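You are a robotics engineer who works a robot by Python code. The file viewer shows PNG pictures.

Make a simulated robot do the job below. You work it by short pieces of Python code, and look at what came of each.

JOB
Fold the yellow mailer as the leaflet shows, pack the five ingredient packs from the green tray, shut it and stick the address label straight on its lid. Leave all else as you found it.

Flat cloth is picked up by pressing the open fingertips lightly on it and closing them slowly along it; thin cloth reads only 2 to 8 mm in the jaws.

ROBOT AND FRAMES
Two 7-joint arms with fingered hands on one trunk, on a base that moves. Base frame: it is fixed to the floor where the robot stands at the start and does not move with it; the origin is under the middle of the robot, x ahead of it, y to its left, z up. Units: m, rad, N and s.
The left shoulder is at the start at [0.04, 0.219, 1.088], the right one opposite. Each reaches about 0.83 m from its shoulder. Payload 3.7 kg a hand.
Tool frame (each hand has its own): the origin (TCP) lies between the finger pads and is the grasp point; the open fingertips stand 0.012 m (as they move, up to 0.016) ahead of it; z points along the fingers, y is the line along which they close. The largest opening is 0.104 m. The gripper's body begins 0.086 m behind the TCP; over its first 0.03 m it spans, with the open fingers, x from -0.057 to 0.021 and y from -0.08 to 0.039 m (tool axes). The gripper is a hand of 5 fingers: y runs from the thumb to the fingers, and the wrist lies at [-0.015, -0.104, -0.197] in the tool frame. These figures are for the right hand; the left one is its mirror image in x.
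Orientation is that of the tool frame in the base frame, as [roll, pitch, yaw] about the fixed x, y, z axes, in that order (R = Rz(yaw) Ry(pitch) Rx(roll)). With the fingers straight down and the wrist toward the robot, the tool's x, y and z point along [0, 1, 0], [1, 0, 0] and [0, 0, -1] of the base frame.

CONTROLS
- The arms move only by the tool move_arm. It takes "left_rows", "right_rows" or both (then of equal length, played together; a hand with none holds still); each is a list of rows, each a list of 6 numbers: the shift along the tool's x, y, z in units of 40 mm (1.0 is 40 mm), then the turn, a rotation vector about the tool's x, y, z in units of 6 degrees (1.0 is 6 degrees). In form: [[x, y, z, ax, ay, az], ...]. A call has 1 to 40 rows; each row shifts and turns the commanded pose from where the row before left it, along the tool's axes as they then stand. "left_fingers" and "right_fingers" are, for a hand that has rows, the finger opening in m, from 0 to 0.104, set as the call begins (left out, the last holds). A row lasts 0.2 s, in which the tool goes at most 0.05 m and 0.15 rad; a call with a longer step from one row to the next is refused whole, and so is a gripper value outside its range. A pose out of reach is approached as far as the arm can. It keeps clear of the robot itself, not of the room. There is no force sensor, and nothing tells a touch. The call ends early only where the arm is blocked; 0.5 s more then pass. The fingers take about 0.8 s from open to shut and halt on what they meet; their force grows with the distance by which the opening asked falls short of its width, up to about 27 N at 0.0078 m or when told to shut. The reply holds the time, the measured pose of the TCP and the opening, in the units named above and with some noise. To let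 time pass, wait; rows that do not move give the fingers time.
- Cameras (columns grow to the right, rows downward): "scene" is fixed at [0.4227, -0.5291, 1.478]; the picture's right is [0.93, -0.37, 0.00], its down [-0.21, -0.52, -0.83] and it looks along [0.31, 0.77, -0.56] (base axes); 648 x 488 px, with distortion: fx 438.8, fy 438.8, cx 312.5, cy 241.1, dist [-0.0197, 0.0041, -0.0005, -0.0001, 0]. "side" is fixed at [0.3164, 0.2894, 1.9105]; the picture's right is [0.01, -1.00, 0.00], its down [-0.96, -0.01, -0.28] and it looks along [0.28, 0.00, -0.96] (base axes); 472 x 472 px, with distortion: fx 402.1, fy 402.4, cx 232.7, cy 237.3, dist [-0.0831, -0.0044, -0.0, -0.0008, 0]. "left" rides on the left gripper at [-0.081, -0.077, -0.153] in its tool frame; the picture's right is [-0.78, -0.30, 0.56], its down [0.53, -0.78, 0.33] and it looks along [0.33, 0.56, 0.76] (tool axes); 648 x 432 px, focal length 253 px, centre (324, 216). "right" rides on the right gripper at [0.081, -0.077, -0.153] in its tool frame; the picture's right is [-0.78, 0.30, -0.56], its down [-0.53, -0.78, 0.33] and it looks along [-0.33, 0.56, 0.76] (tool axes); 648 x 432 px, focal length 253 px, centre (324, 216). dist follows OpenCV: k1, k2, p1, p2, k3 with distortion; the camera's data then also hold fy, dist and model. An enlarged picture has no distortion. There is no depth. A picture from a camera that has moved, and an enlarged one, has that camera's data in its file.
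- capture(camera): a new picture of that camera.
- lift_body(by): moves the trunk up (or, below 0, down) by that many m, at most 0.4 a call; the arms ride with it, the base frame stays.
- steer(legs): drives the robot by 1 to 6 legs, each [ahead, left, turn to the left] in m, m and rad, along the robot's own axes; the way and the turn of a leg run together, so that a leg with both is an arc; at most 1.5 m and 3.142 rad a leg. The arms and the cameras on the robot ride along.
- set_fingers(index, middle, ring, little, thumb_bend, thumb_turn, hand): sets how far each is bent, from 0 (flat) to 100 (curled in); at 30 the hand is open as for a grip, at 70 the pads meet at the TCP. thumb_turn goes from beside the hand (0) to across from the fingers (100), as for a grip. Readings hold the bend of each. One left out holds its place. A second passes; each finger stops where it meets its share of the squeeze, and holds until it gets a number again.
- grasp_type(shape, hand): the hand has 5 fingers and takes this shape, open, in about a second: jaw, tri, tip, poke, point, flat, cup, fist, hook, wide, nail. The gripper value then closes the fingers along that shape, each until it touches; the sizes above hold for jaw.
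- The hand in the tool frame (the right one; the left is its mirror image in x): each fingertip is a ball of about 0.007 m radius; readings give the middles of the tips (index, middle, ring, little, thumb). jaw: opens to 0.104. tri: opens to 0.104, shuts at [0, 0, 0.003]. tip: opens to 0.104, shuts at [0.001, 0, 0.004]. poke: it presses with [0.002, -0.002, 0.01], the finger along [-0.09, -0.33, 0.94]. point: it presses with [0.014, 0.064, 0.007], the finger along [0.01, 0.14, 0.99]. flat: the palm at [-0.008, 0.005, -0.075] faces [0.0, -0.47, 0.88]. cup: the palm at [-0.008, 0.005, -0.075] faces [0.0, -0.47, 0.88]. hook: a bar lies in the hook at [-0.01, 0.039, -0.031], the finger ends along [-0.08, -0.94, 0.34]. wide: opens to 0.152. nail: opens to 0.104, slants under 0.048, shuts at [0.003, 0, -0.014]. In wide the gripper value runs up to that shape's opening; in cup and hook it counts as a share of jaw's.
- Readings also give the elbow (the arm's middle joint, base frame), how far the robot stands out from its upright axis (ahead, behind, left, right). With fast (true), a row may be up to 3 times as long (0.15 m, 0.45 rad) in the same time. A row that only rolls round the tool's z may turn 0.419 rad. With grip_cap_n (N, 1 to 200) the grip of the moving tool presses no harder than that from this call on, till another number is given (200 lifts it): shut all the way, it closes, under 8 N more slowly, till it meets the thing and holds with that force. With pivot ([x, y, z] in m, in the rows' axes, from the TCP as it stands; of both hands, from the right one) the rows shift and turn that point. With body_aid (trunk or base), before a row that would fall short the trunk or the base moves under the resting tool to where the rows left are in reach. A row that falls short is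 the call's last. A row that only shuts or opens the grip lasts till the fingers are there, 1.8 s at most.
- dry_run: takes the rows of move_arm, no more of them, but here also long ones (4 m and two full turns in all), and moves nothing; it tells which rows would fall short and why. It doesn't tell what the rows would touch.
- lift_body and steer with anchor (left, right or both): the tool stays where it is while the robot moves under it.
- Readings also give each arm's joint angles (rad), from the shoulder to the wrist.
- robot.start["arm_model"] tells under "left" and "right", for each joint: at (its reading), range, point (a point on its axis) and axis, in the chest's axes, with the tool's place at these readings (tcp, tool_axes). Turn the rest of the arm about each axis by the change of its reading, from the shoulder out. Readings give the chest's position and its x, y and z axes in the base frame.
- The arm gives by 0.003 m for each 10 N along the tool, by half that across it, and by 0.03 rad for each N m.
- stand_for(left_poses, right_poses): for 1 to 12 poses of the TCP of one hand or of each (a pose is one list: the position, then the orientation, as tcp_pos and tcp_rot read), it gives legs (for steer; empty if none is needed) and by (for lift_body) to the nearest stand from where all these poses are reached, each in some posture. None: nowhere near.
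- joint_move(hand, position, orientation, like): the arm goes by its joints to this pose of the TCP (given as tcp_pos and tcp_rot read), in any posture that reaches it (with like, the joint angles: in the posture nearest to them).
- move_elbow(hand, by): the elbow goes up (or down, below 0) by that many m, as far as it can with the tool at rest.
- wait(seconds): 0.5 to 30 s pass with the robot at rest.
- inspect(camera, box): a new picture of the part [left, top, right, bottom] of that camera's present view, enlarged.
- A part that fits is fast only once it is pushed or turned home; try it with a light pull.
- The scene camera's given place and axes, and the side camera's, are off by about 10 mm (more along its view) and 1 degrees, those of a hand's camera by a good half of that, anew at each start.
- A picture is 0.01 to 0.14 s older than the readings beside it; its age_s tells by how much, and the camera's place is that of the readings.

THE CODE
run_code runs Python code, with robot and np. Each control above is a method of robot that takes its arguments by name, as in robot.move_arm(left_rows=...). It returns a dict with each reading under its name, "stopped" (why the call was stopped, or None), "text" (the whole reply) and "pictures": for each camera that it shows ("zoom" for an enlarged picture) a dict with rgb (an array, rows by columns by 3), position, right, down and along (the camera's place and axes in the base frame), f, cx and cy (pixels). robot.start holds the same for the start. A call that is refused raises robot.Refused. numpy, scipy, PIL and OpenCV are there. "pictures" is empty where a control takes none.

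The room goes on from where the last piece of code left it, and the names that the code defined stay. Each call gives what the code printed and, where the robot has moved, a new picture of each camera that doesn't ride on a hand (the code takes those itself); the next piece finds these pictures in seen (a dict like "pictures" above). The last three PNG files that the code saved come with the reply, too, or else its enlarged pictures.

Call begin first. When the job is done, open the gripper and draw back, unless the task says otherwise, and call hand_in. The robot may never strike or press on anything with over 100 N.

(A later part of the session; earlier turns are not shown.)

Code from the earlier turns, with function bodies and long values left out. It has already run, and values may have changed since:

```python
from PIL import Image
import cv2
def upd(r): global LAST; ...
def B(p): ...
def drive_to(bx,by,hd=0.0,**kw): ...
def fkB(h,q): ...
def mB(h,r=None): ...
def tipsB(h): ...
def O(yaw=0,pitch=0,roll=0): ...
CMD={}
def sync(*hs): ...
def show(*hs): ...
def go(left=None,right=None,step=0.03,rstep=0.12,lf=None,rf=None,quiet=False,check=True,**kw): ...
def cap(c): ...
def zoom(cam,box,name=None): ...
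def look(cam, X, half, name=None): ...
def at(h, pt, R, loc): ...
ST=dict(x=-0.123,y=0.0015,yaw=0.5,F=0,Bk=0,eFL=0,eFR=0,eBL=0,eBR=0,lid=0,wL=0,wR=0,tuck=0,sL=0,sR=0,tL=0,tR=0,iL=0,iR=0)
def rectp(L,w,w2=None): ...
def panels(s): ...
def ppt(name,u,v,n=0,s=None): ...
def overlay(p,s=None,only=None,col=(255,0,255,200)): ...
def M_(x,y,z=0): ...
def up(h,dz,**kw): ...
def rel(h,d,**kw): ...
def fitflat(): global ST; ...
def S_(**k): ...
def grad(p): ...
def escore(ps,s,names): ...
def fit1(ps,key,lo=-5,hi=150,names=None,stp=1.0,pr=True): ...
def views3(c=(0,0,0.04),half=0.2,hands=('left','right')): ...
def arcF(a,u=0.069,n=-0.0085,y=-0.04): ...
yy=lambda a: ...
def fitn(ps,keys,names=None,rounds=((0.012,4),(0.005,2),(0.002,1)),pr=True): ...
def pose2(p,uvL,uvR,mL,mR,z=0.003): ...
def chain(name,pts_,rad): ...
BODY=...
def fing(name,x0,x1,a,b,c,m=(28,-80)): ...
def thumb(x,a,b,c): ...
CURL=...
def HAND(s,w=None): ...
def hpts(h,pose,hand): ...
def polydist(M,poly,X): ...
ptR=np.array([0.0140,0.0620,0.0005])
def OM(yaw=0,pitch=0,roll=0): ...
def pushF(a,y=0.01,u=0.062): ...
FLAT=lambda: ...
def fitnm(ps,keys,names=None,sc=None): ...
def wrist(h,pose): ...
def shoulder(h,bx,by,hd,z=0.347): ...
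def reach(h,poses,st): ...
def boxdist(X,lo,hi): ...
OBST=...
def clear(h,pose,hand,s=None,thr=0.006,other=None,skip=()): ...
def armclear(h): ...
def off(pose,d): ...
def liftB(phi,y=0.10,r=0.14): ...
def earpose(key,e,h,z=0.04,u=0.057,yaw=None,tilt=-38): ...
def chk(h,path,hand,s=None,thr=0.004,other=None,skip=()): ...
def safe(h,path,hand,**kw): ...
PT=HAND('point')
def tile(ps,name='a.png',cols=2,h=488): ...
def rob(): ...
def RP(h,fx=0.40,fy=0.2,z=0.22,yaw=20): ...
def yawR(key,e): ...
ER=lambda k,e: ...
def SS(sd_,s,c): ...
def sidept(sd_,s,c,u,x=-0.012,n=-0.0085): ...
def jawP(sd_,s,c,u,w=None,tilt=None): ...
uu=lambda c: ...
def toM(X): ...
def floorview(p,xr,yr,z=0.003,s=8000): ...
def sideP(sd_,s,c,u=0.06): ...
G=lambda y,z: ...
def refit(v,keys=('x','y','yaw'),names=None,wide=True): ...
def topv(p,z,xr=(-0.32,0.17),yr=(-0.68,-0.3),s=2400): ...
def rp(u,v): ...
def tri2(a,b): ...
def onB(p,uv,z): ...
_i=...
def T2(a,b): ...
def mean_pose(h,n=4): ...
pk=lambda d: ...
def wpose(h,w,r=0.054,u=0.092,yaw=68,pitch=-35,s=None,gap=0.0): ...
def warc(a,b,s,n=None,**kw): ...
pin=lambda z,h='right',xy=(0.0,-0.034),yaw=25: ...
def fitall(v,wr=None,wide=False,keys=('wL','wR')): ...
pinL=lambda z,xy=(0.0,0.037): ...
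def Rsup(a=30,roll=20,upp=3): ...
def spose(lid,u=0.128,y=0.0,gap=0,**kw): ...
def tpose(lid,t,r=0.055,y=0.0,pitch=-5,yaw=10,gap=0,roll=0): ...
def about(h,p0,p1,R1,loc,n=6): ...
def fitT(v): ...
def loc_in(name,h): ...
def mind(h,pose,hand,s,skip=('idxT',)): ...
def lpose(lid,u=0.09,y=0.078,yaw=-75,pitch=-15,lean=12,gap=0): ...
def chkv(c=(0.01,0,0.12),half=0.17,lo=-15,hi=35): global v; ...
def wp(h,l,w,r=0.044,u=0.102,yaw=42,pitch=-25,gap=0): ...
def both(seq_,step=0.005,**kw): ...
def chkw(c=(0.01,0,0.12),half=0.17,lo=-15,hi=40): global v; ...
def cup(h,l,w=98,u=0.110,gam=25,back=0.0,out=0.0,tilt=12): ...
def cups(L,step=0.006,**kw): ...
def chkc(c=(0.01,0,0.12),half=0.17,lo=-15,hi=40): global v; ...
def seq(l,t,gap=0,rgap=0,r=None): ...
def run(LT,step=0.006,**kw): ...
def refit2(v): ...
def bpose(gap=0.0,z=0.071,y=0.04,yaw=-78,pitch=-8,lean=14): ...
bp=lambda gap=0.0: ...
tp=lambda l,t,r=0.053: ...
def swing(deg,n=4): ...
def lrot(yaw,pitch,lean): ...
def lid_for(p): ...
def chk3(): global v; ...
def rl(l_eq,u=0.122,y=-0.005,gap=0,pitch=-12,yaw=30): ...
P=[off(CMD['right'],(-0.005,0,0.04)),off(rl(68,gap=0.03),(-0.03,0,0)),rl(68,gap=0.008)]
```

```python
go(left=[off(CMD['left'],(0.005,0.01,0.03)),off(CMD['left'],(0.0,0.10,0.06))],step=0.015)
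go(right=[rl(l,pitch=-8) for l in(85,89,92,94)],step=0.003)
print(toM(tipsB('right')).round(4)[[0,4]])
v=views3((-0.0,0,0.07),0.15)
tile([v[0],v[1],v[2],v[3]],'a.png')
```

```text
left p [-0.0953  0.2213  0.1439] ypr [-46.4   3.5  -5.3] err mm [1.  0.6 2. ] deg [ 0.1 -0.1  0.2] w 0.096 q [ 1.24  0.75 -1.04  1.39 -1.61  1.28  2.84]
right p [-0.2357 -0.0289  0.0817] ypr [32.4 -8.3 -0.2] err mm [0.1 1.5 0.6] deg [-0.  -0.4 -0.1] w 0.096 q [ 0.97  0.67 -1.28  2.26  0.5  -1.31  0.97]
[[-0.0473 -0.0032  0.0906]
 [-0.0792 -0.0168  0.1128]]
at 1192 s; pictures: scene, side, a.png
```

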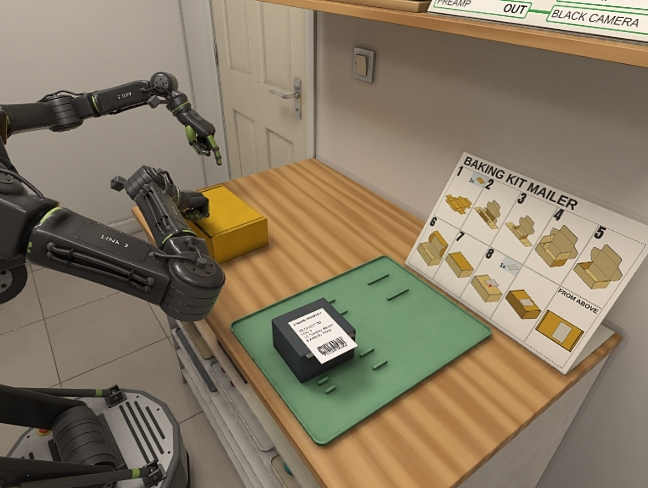

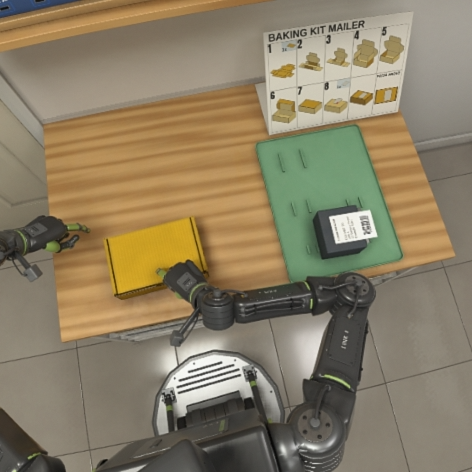

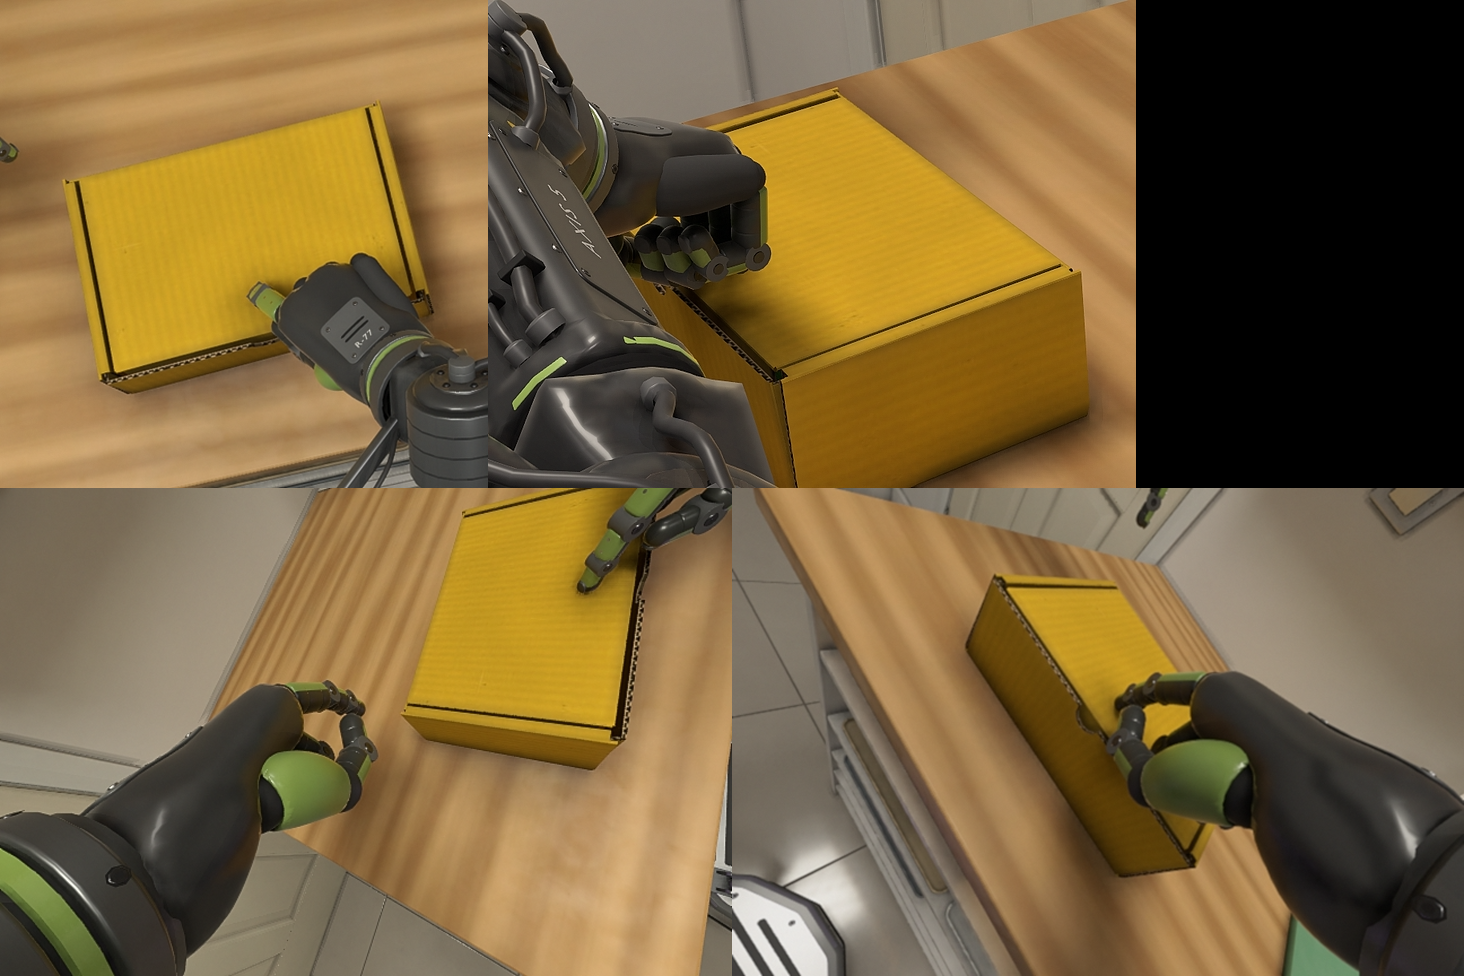

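```python
for i in range(3):
    rel('right',(0,0,-0.0025),step=0.0025,quiet=True); print(toM(tipsB('right')).round(4)[0], (mB('right')[0]-CMD['right'][0]).round(4))
upd(robot.wait(seconds=2))
z0=look('scene',M_(-0.03,-0.1,0.08),0.07)
go(right=off(CMD['right'],(0,0,0.02)),step=0.002)
go(right=off(CMD['right'],(-0.04,-0.0,0.05)),step=0.02)
upd(robot.wait(seconds=2))
v=views3((-0.0,0,0.07),0.15)
tile([z0,v[1],v[2],v[3]],'a.png')
```

```text
[-0.0474 -0.0021  0.0866] [-0.      0.0025 -0.0009]
[-0.0476 -0.0028  0.0867] [-0.0002  0.0018  0.0017]
[-0.0464 -0.0027  0.0827] [0.0006 0.0012 0.0004]
right p [-0.2345 -0.0271  0.0935] ypr [32.4 -7.9 -0.3] err mm [ 1.3  3.3 -0.1] deg [-0.3 -0.1 -0.1] w 0.0961 q [ 1.    0.67 -1.25  2.27  0.54 -1.35  0.97]
right p [-0.2746 -0.0298  0.1433] ypr [32.4 -7.9 -0.3] err mm [ 1.2  2.3 -0.3] deg [-0.3 -0.1 -0.1] w 0.0961 q [ 1.09  0.65 -1.2   2.44  0.65 -1.54  1.06]
at 1201 s; pictures: scene, side, a.png
```

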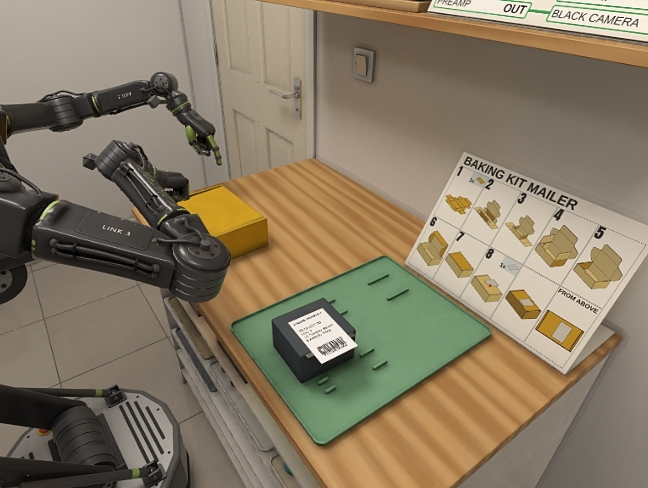

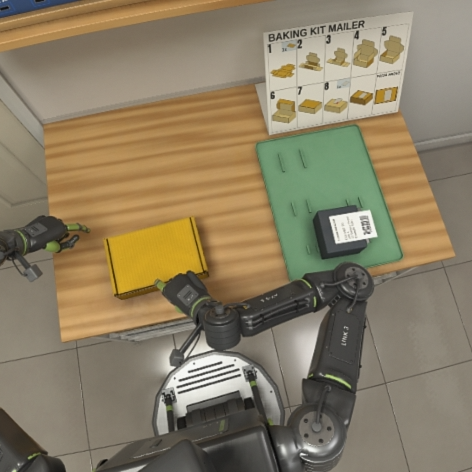

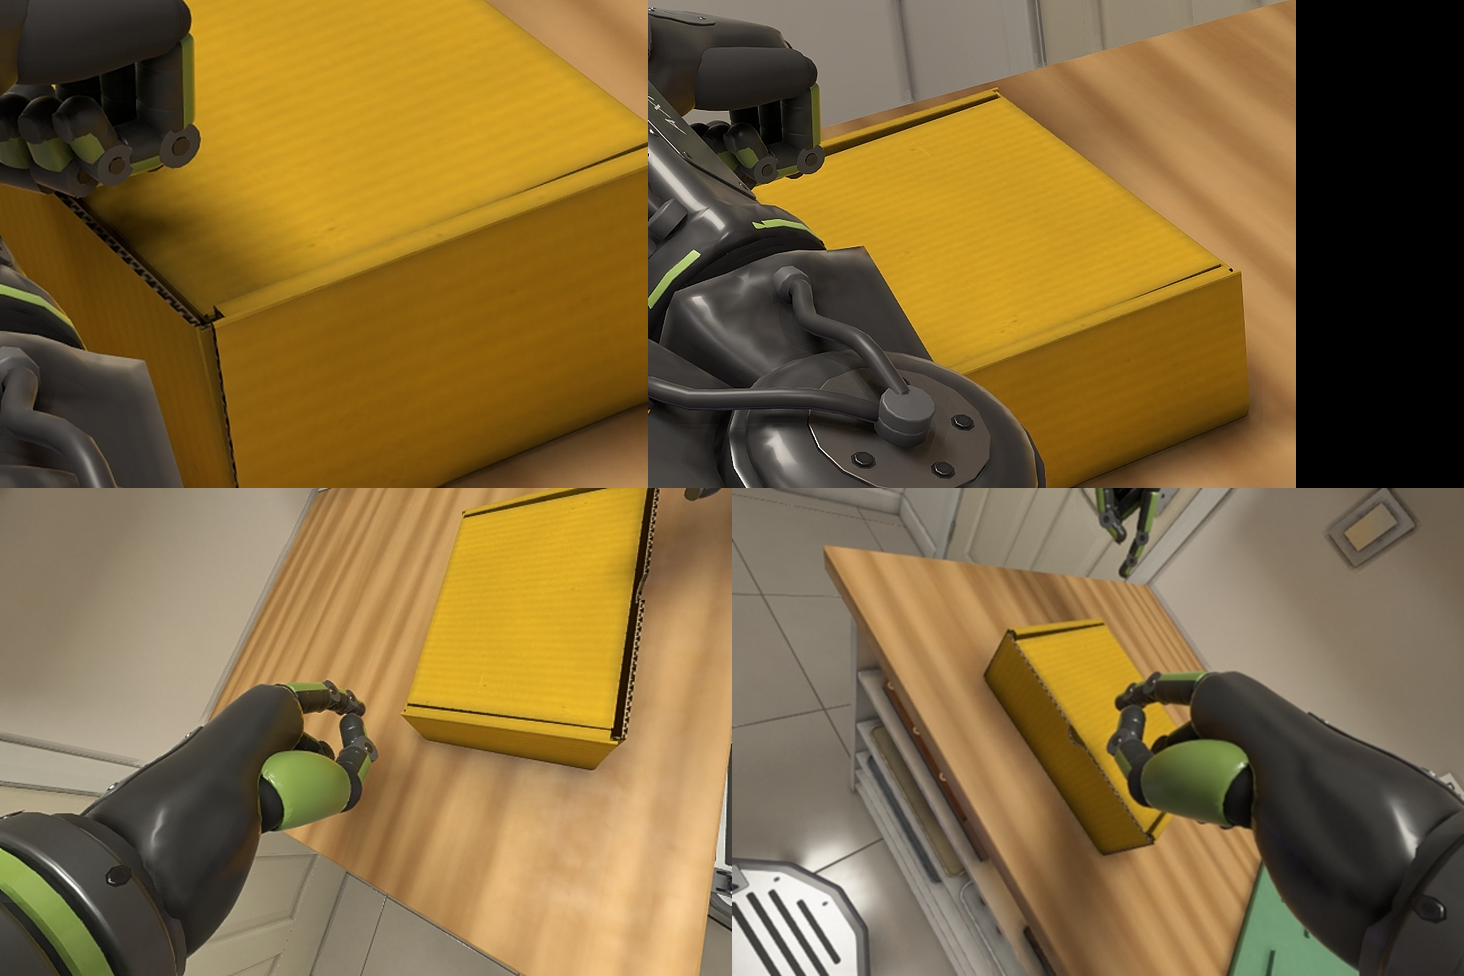

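```python
go(right=(np.array([-0.24,-0.25,0.2]),O(20,-8)))
upd(robot.wait(seconds=5))
v=views3((0,0,0.06),0.15)
refit(v,names=['base','F','sL','sR','tL','tR'],wide=False)
best=max((escore(v,S_(Bk=b,lid=l-b+86.8,tuck=90),['lid']),b,l) for b in(86,87,88,89,90,91) for l in np.arange(88,99,0.5))
print(best); ST.update(Bk=best[1],lid=best[2]-best[1]+86.8,tuck=90)
print(toM(ppt('lid',0,0)),toM(ppt('lid',0.149,0)))
lf=look('scene',[0.21,-0.62,0.055],0.085)
tile([overlay(v[0],only=['lid','tL','tR','F']),v[1],lf,look('side',[0.21,-0.60,0.06],0.12)],'a.png')
```

```text
right p [-0.2392 -0.2496  0.1999] ypr [19.8 -8.1  0.1] err mm [ 0.8  0.4 -0.1] deg [ 0.1 -0.  -0.2] w 0.0961 q [ 1.03  1.47 -0.87  2.42  1.15 -1.09  0.73]
{'x': -0.1434, 'y': 0.0216, 'yaw': 2.7} 6920
(np.float32(2773.505), 90, np.float64(96.5))
[ 0.076  -0.      0.0825] [-0.0728  0.      0.0739]
at 1209 s; pictures: scene, side, a.png
```

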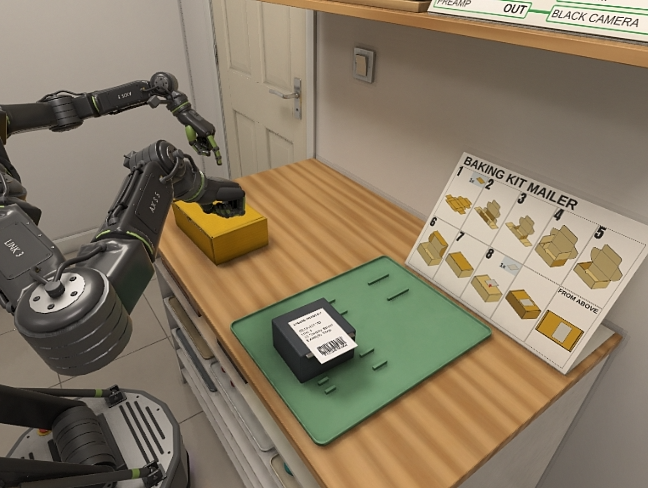

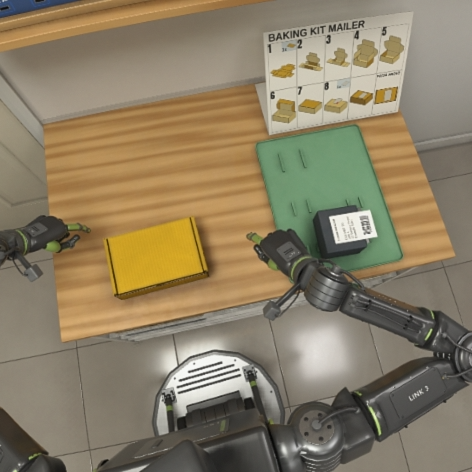

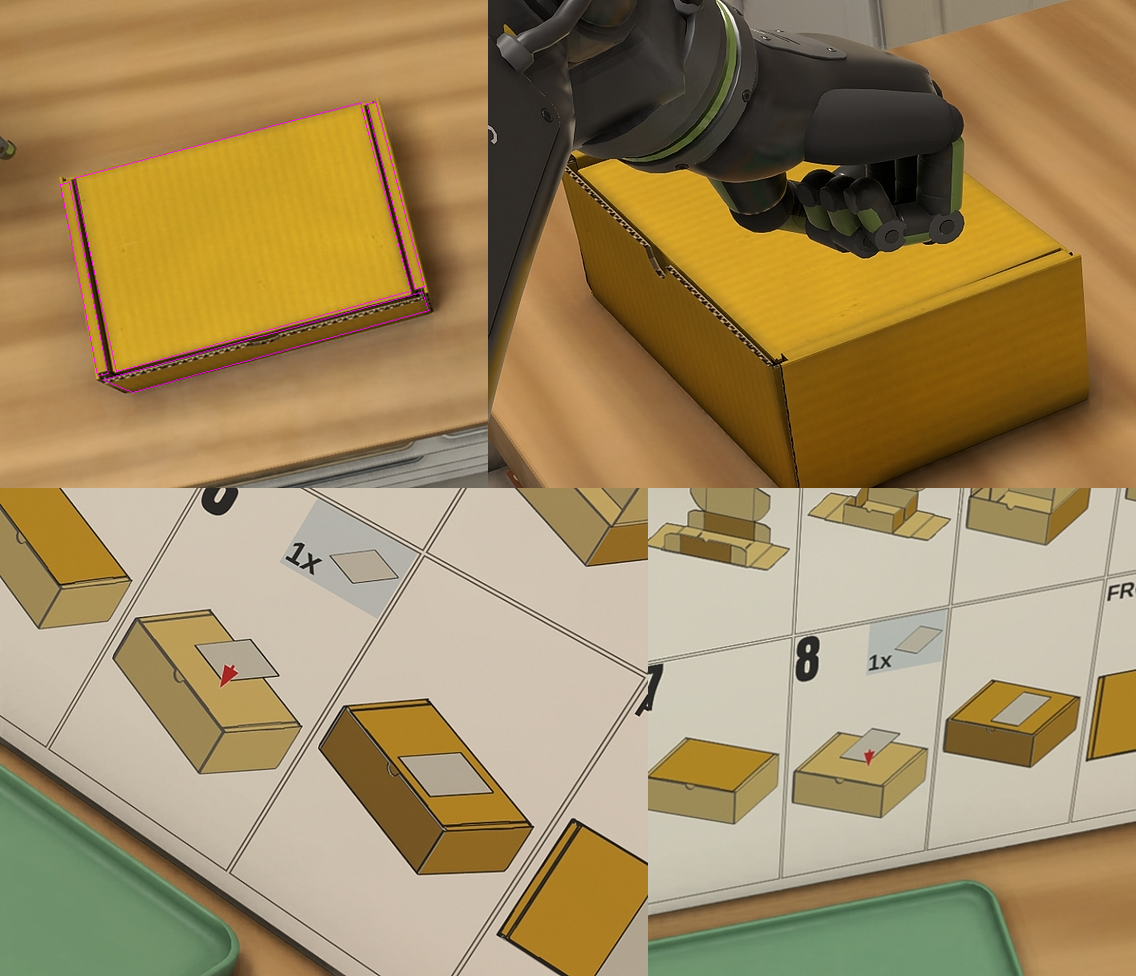

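```python
lf=look('scene',[0.205,-0.675,0.06],0.06)
Image.fromarray(lf['rgb']).resize((1296,976),Image.LANCZOS).save('a.png')
```

```text
at 1209 s; pictures: a.png
```

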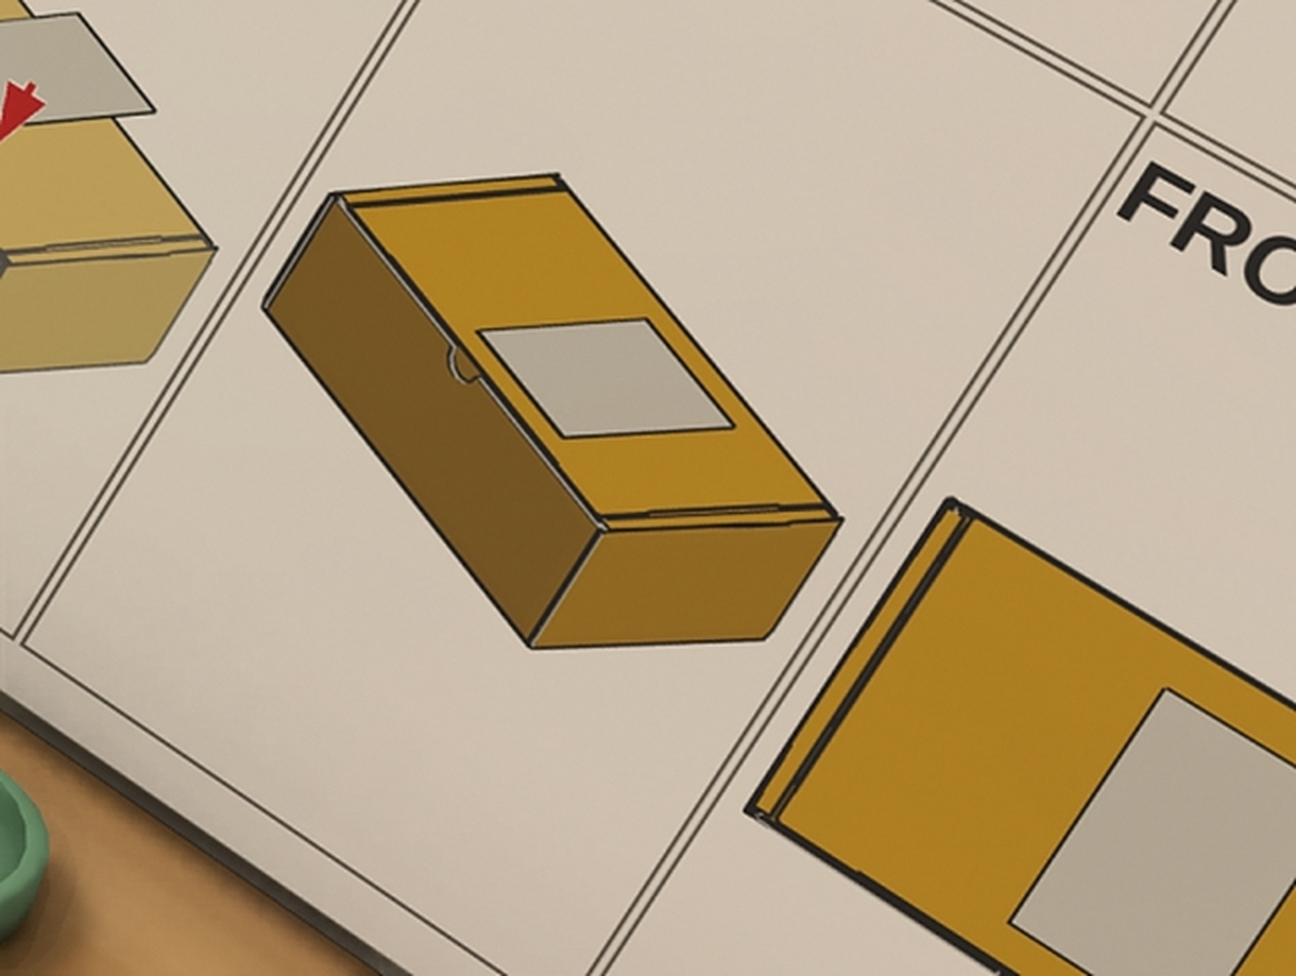

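```python
lf=zoom('scene',[515,290,615,365])
Image.fromarray(lf['rgb']).resize((1296,976),Image.LANCZOS).save('a.png'); print(lf['rgb'].shape)
```

```text
(488, 648, 3)
at 1209 s; pictures: a.png
```

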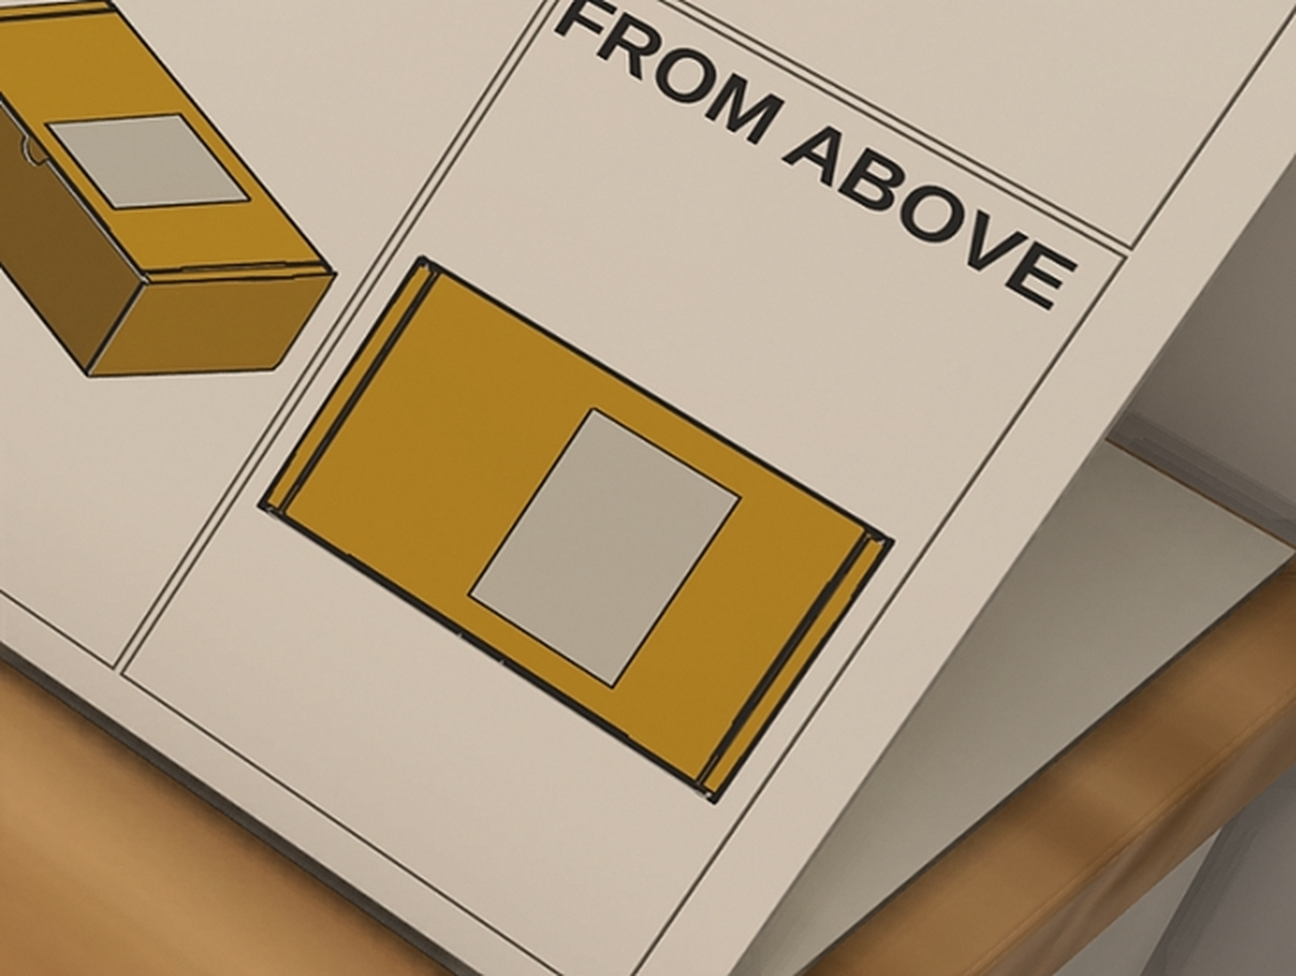

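```python
Hm=cv2.getPerspectiveTransform(np.float32([[420,256],[894,541],[715,803],[257,506]]),np.float32([[0.0785,0.123],[0.0785,-0.123],[-0.0785,-0.123],[-0.0785,0.123]]))
L=cv2.perspectiveTransform(np.float32([[[594,408],[741,497],[612,688],[468,595]]]),Hm)[0]
print(L.round(4),L.mean(0).round(4))
```

```text
[[ 0.0579  0.0174]
 [ 0.058  -0.0585]
 [-0.0579 -0.0584]
 [-0.0577  0.018 ]] [ 0.0001 -0.0204]
at 1209 s; pictures: none, as the robot has not moved
```

```python
go(left=[off(CMD['left'],(0,0.03,0.06)),(np.array([-0.22,0.30,0.23]),O(-35,-10))],right=(np.array([-0.24,-0.30,0.22]),O(30,-12)))
drive_to(-0.64,-0.42,np.radians(8)); sync(); show()
armclear('left'); armclear('right')
cl=np.array([-0.184,-0.504,0.079])
z=[look('scene',cl,0.07),look('side',cl,0.09),cap('right'),cap('left')]
tile(z,'a.png')
```

```text
left p [-0.2181  0.2993  0.232 ] ypr [-35.2 -10.1   0.1] err mm [ 1.9 -0.7  2. ] deg [ 0.  -0.2 -0.2] w 0.096 q [ 2.61  1.37 -2.53  2.04 -1.29  0.73  3.01]
right p [-0.2392 -0.2981  0.22  ] ypr [ 29.7 -12.1   0.1] err mm [0.8 1.9 0. ] deg [ 0.1 -0.1 -0.2] w 0.0 q [ 1.05  1.71 -0.94  2.29  1.56 -0.76  0.19]
robot at [-0.6365 -0.4112] 8.540433088898856
left p [-0.2327 -0.0652  0.2316] ypr [-29.8 -10.1   0.1] err mm [0. 0. 0.] deg [0. 0. 0.] w 0.096 q [ 2.61  1.37 -2.53  2.04 -1.29  0.73  3.01]
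right p [-0.2011 -0.6626  0.2197] ypr [ 35.2 -12.1   0.2] err mm [0. 0. 0.] deg [0. 0. 0.] w 0.0 q [ 1.05  1.71 -0.94  2.29  1.56 -0.76  0.19]
left elbow [-0.618  0.119  0.41 ] wrist [-0.344  0.014  0.407] {}
right elbow [-0.536 -0.943  0.376] wrist [-0.307 -0.76   0.389] {}
at 1215 s; pictures: scene, side, a.png
```

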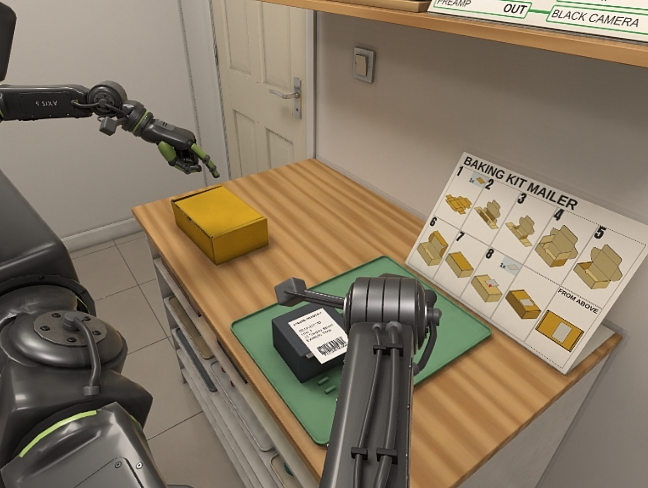

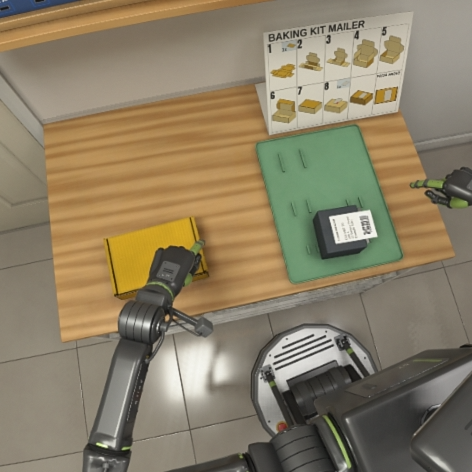

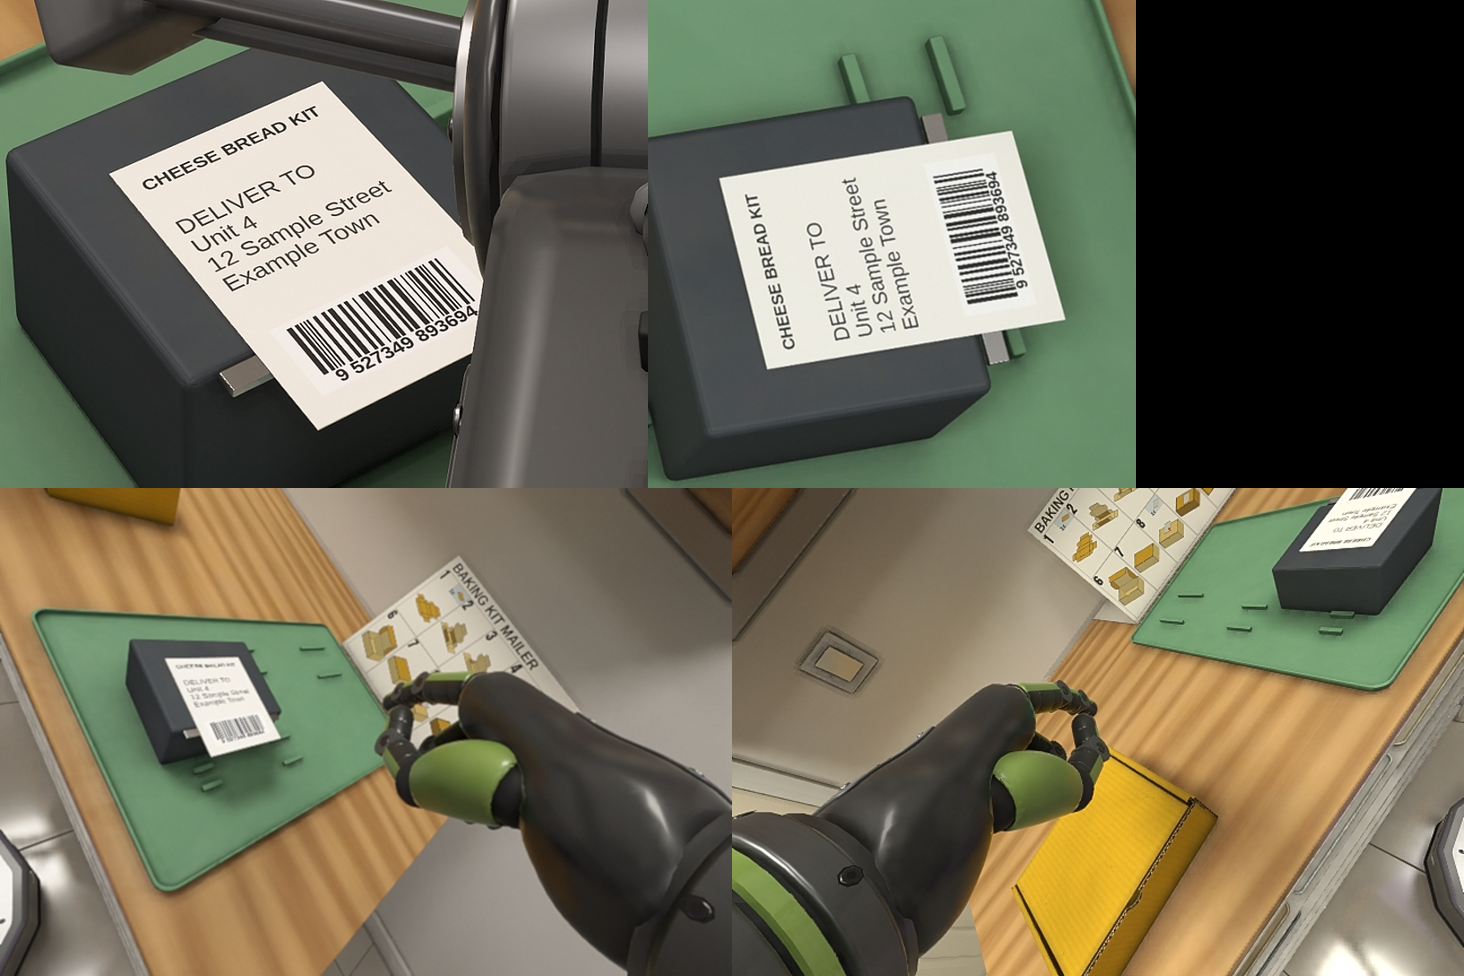

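```python
show()
```

```text
left p [-0.2327 -0.0652  0.2316] ypr [-29.8 -10.1   0.1] err mm [0. 0. 0.] deg [0. 0. 0.] w 0.096 q [ 2.61  1.37 -2.53  2.04 -1.29  0.73  3.01]
right p [-0.2011 -0.6626  0.2197] ypr [ 35.2 -12.1   0.2] err mm [0. 0. 0.] deg [0. 0. 0.] w 0.0 q [ 1.05  1.71 -0.94  2.29  1.56 -0.76  0.19]
at 1215 s; pictures: none, as the robot has not moved
```

```python
LC=np.array([-0.185,-0.505,0.079])
a=look('side',LC,0.1); b=look('scene',LC,0.1); c=cap('right'); d=cap('left')
tile([a,b,c,d],'a.png')
s1=cap('scene'); s2=cap('side'); tile([s1,s2],'b.png')
print(HAND('tip',0.02) if False else '')
print(OBST)
```

```text
{'table': ([-0.308, -0.82, -0.8], [0.37, 0.316, 0.001]), 'tray': ([-0.295, -0.645, 0], [0.147, -0.316, 0.003]), 'holder': ([-0.245, -0.532, 0], [-0.12, -0.416, 0.078]), 'shelf': ([0.14, -1, 0.53], [0.45, 1, 0.6]), 'wall': ([0.385, -2, -1], [1, 2, 2]), 'label': ([-0.227, -0.564, 0.077], [-0.142, -0.443, 0.081]), 'rimR': ([-0.295, -0.646, 0], [0.147, -0.636, 0.012]), 'rimL': ([-0.295, -0.324, 0], [0.147, -0.314, 0.012]), 'rimF': ([-0.295, -0.645, 0], [-0.286, -0.316, 0.012]), 'rimB': ([0.139, -0.645, 0], [0.147, -0.316, 0.012]), 'leaflet0': ([0.166, -0.8, 0.0], [0.37, -0.368, 0.027]), 'leaflet1': ([0.18112, -0.8, 0.027], [0.37, -0.368, 0.054]), 'leaflet2': ([0.19624000000000003, -0.8, 0.054], [0.37, -0.368, 0.081]), 'leaflet3': ([0.21136000000000002, -0.8, 0.081], [0.37, -0.368, 0.108]), 'leaflet4': ([0.22648000000000001, -0.8, 0.108], [0.37, -0.368, 0.135]), 'leaflet5': ([0.24160000000000004, -0.8, 0.135], [0.37, -0.368, 0.162]), 'leaflet6': ([0.25672, -0.8, 0.162], [0.37, -0.368, 0.189]), 'leaflet7': ([0.27184, -0.8, 0.189], [0.37, -0.368, 0.216]), 'leaflet8': ([0.28696, -0.8, 0.216], [0.37, -0.368, 0.243]), 'leaflet9': ([0.30208, -0.8, 0.243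], [0.37, -0.368, 0.27])}
at 1215 s; pictures: a.png, b.png
```

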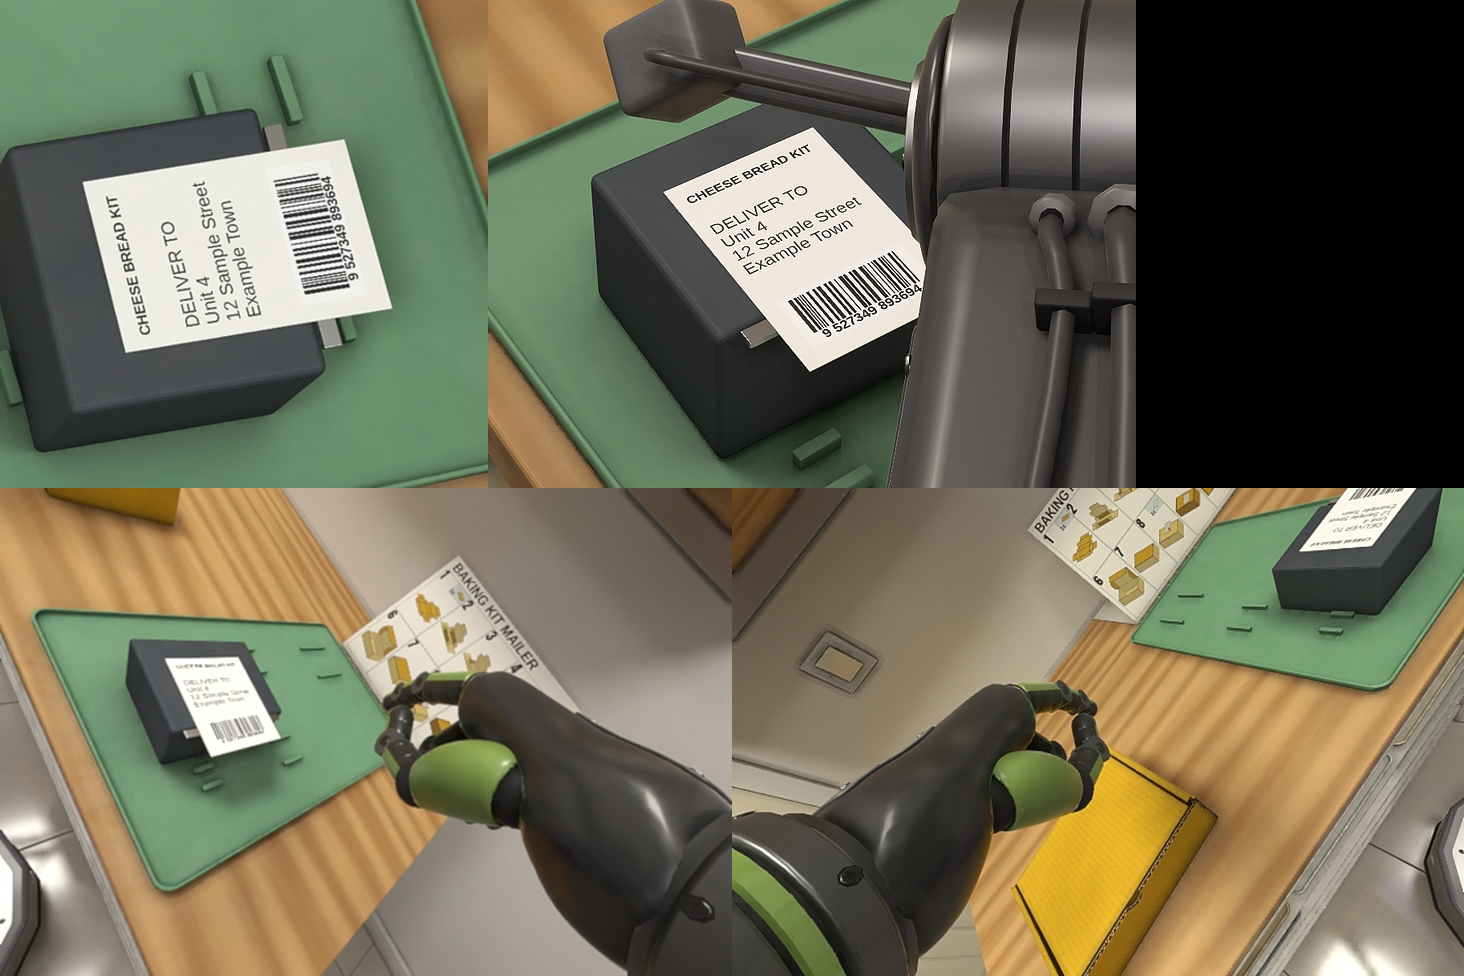

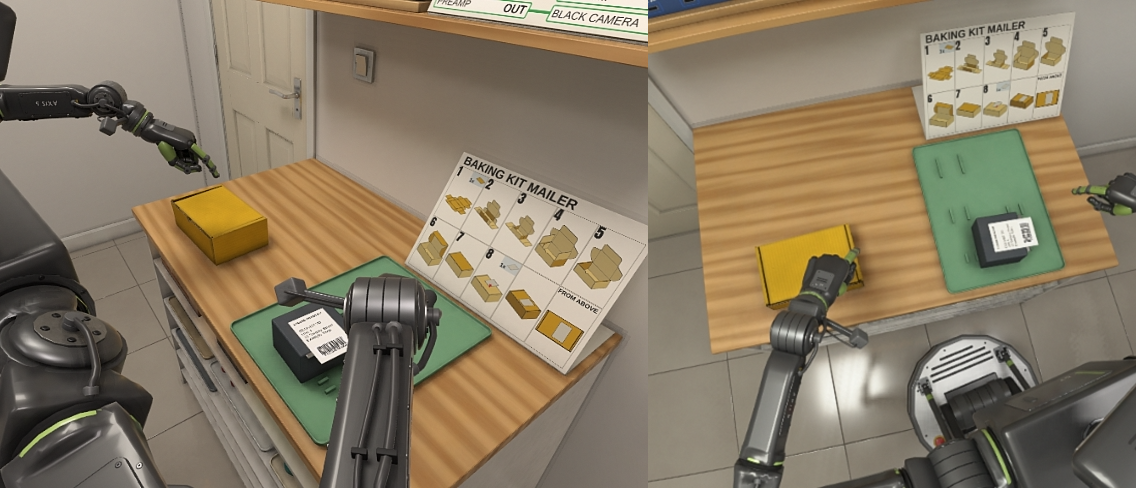

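```python
a=zoom('scene',[455,235,635,375]); b=zoom('scene',[520,285,620,365]); c=zoom('side',[315,65,415,130]); d=zoom('scene',[460,250,530,310])
tile([a,b,c,d],'a.png')
print(BODY); print(CURL); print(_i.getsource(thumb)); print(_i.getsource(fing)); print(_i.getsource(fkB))
print(robot.start['arm_model']['right'])
```

```text
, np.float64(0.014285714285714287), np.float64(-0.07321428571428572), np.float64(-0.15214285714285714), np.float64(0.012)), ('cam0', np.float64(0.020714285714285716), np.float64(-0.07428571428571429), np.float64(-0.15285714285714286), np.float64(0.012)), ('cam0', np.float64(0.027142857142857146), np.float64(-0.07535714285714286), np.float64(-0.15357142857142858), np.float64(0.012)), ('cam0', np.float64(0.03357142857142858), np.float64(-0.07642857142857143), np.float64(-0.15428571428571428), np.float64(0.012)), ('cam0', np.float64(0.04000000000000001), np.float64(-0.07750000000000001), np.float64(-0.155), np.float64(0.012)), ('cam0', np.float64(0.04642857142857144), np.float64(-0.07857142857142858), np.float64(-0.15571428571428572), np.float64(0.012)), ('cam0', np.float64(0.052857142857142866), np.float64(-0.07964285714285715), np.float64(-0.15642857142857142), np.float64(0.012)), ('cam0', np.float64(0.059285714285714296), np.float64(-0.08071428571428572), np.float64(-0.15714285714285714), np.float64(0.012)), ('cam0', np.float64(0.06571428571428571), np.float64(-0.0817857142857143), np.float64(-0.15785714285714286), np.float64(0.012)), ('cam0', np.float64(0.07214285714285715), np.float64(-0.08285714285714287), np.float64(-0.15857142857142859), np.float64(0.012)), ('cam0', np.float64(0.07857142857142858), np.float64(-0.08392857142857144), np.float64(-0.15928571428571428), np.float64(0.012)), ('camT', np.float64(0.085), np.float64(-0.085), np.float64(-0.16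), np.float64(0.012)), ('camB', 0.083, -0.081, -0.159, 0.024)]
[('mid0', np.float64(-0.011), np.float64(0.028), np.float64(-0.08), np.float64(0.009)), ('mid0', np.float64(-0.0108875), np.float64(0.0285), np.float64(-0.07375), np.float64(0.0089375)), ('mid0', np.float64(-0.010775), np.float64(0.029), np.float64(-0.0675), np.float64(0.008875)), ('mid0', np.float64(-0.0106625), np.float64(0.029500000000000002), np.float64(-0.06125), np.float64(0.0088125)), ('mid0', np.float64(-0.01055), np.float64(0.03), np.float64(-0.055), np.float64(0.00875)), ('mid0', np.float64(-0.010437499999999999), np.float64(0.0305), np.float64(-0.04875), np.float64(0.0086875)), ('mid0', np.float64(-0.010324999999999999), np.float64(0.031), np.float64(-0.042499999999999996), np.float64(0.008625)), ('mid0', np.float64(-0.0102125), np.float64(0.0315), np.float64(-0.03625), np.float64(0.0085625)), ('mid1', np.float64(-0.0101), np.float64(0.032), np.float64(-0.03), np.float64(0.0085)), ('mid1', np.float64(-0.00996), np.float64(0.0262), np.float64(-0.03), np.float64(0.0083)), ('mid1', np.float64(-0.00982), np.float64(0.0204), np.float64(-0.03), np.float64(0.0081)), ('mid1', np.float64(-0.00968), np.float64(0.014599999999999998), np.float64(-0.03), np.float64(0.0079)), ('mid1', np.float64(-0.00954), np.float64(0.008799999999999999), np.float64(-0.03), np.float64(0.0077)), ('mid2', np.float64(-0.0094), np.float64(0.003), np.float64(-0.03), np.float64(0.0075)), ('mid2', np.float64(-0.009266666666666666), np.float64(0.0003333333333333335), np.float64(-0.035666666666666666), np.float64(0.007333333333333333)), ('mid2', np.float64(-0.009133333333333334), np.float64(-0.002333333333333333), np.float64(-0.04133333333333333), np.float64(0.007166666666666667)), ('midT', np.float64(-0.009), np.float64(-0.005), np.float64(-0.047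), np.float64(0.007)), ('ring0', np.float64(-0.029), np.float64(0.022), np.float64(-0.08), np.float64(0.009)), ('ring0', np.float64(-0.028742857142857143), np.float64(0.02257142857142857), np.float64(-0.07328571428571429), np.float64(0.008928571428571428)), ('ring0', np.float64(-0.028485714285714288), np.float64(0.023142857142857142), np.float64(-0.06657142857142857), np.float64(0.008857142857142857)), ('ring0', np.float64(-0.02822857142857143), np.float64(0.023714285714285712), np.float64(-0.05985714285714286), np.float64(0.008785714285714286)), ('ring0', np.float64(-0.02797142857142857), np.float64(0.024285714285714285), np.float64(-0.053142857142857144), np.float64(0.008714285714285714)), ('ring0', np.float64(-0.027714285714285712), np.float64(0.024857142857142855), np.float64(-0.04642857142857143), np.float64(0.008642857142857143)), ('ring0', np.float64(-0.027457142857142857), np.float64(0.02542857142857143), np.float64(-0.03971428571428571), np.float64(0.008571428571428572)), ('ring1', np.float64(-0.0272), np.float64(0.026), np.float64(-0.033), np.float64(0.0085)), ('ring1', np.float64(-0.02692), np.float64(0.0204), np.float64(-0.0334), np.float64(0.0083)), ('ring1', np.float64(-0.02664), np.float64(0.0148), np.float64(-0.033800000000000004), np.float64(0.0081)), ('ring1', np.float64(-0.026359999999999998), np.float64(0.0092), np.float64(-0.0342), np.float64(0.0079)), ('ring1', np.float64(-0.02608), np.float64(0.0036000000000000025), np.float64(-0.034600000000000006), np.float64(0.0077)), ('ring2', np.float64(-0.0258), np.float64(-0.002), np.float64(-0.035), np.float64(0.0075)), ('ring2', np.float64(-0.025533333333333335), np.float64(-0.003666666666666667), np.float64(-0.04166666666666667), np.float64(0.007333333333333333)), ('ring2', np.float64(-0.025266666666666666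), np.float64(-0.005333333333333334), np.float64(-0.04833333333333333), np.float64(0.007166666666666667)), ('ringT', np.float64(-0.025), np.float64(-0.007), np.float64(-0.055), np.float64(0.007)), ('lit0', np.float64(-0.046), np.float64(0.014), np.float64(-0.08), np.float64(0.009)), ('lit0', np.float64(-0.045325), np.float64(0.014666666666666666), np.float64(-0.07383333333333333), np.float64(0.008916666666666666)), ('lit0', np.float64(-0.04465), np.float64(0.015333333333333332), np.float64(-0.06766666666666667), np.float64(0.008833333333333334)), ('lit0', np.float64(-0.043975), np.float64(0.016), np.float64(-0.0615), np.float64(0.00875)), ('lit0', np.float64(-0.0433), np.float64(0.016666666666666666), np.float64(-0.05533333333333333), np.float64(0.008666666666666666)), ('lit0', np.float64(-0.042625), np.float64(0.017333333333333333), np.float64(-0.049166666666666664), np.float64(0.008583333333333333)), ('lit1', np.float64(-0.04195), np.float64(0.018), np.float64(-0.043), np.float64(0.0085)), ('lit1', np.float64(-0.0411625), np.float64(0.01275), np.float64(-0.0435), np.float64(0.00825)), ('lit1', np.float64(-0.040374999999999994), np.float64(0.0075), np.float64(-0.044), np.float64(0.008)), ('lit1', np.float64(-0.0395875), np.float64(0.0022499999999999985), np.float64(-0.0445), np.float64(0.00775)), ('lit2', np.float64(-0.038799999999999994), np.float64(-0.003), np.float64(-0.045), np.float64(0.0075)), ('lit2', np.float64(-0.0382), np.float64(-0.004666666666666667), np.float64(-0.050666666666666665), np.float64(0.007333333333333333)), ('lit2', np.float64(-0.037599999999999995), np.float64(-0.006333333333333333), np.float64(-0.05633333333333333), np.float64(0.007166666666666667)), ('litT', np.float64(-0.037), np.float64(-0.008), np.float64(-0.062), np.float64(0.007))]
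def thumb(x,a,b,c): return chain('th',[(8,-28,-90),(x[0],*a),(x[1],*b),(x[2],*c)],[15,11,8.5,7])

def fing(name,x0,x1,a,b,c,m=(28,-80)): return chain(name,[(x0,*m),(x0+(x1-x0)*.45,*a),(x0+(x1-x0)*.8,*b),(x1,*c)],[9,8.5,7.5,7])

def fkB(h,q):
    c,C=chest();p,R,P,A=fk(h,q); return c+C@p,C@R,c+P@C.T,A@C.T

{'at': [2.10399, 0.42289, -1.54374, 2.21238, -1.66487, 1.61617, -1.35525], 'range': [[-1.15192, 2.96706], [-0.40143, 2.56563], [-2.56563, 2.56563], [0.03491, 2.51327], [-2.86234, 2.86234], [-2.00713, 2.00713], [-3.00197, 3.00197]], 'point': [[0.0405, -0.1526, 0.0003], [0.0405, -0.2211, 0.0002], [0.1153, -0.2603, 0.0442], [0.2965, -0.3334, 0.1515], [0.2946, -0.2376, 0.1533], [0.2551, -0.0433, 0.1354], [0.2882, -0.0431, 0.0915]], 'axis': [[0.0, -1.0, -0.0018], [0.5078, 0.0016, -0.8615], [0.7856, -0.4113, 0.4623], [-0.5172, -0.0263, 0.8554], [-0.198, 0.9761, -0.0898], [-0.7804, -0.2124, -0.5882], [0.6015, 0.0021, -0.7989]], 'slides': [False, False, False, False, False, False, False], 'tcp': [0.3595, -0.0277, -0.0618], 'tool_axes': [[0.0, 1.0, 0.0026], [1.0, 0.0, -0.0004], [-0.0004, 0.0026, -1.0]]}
at 1215 s; pictures: a.png
```

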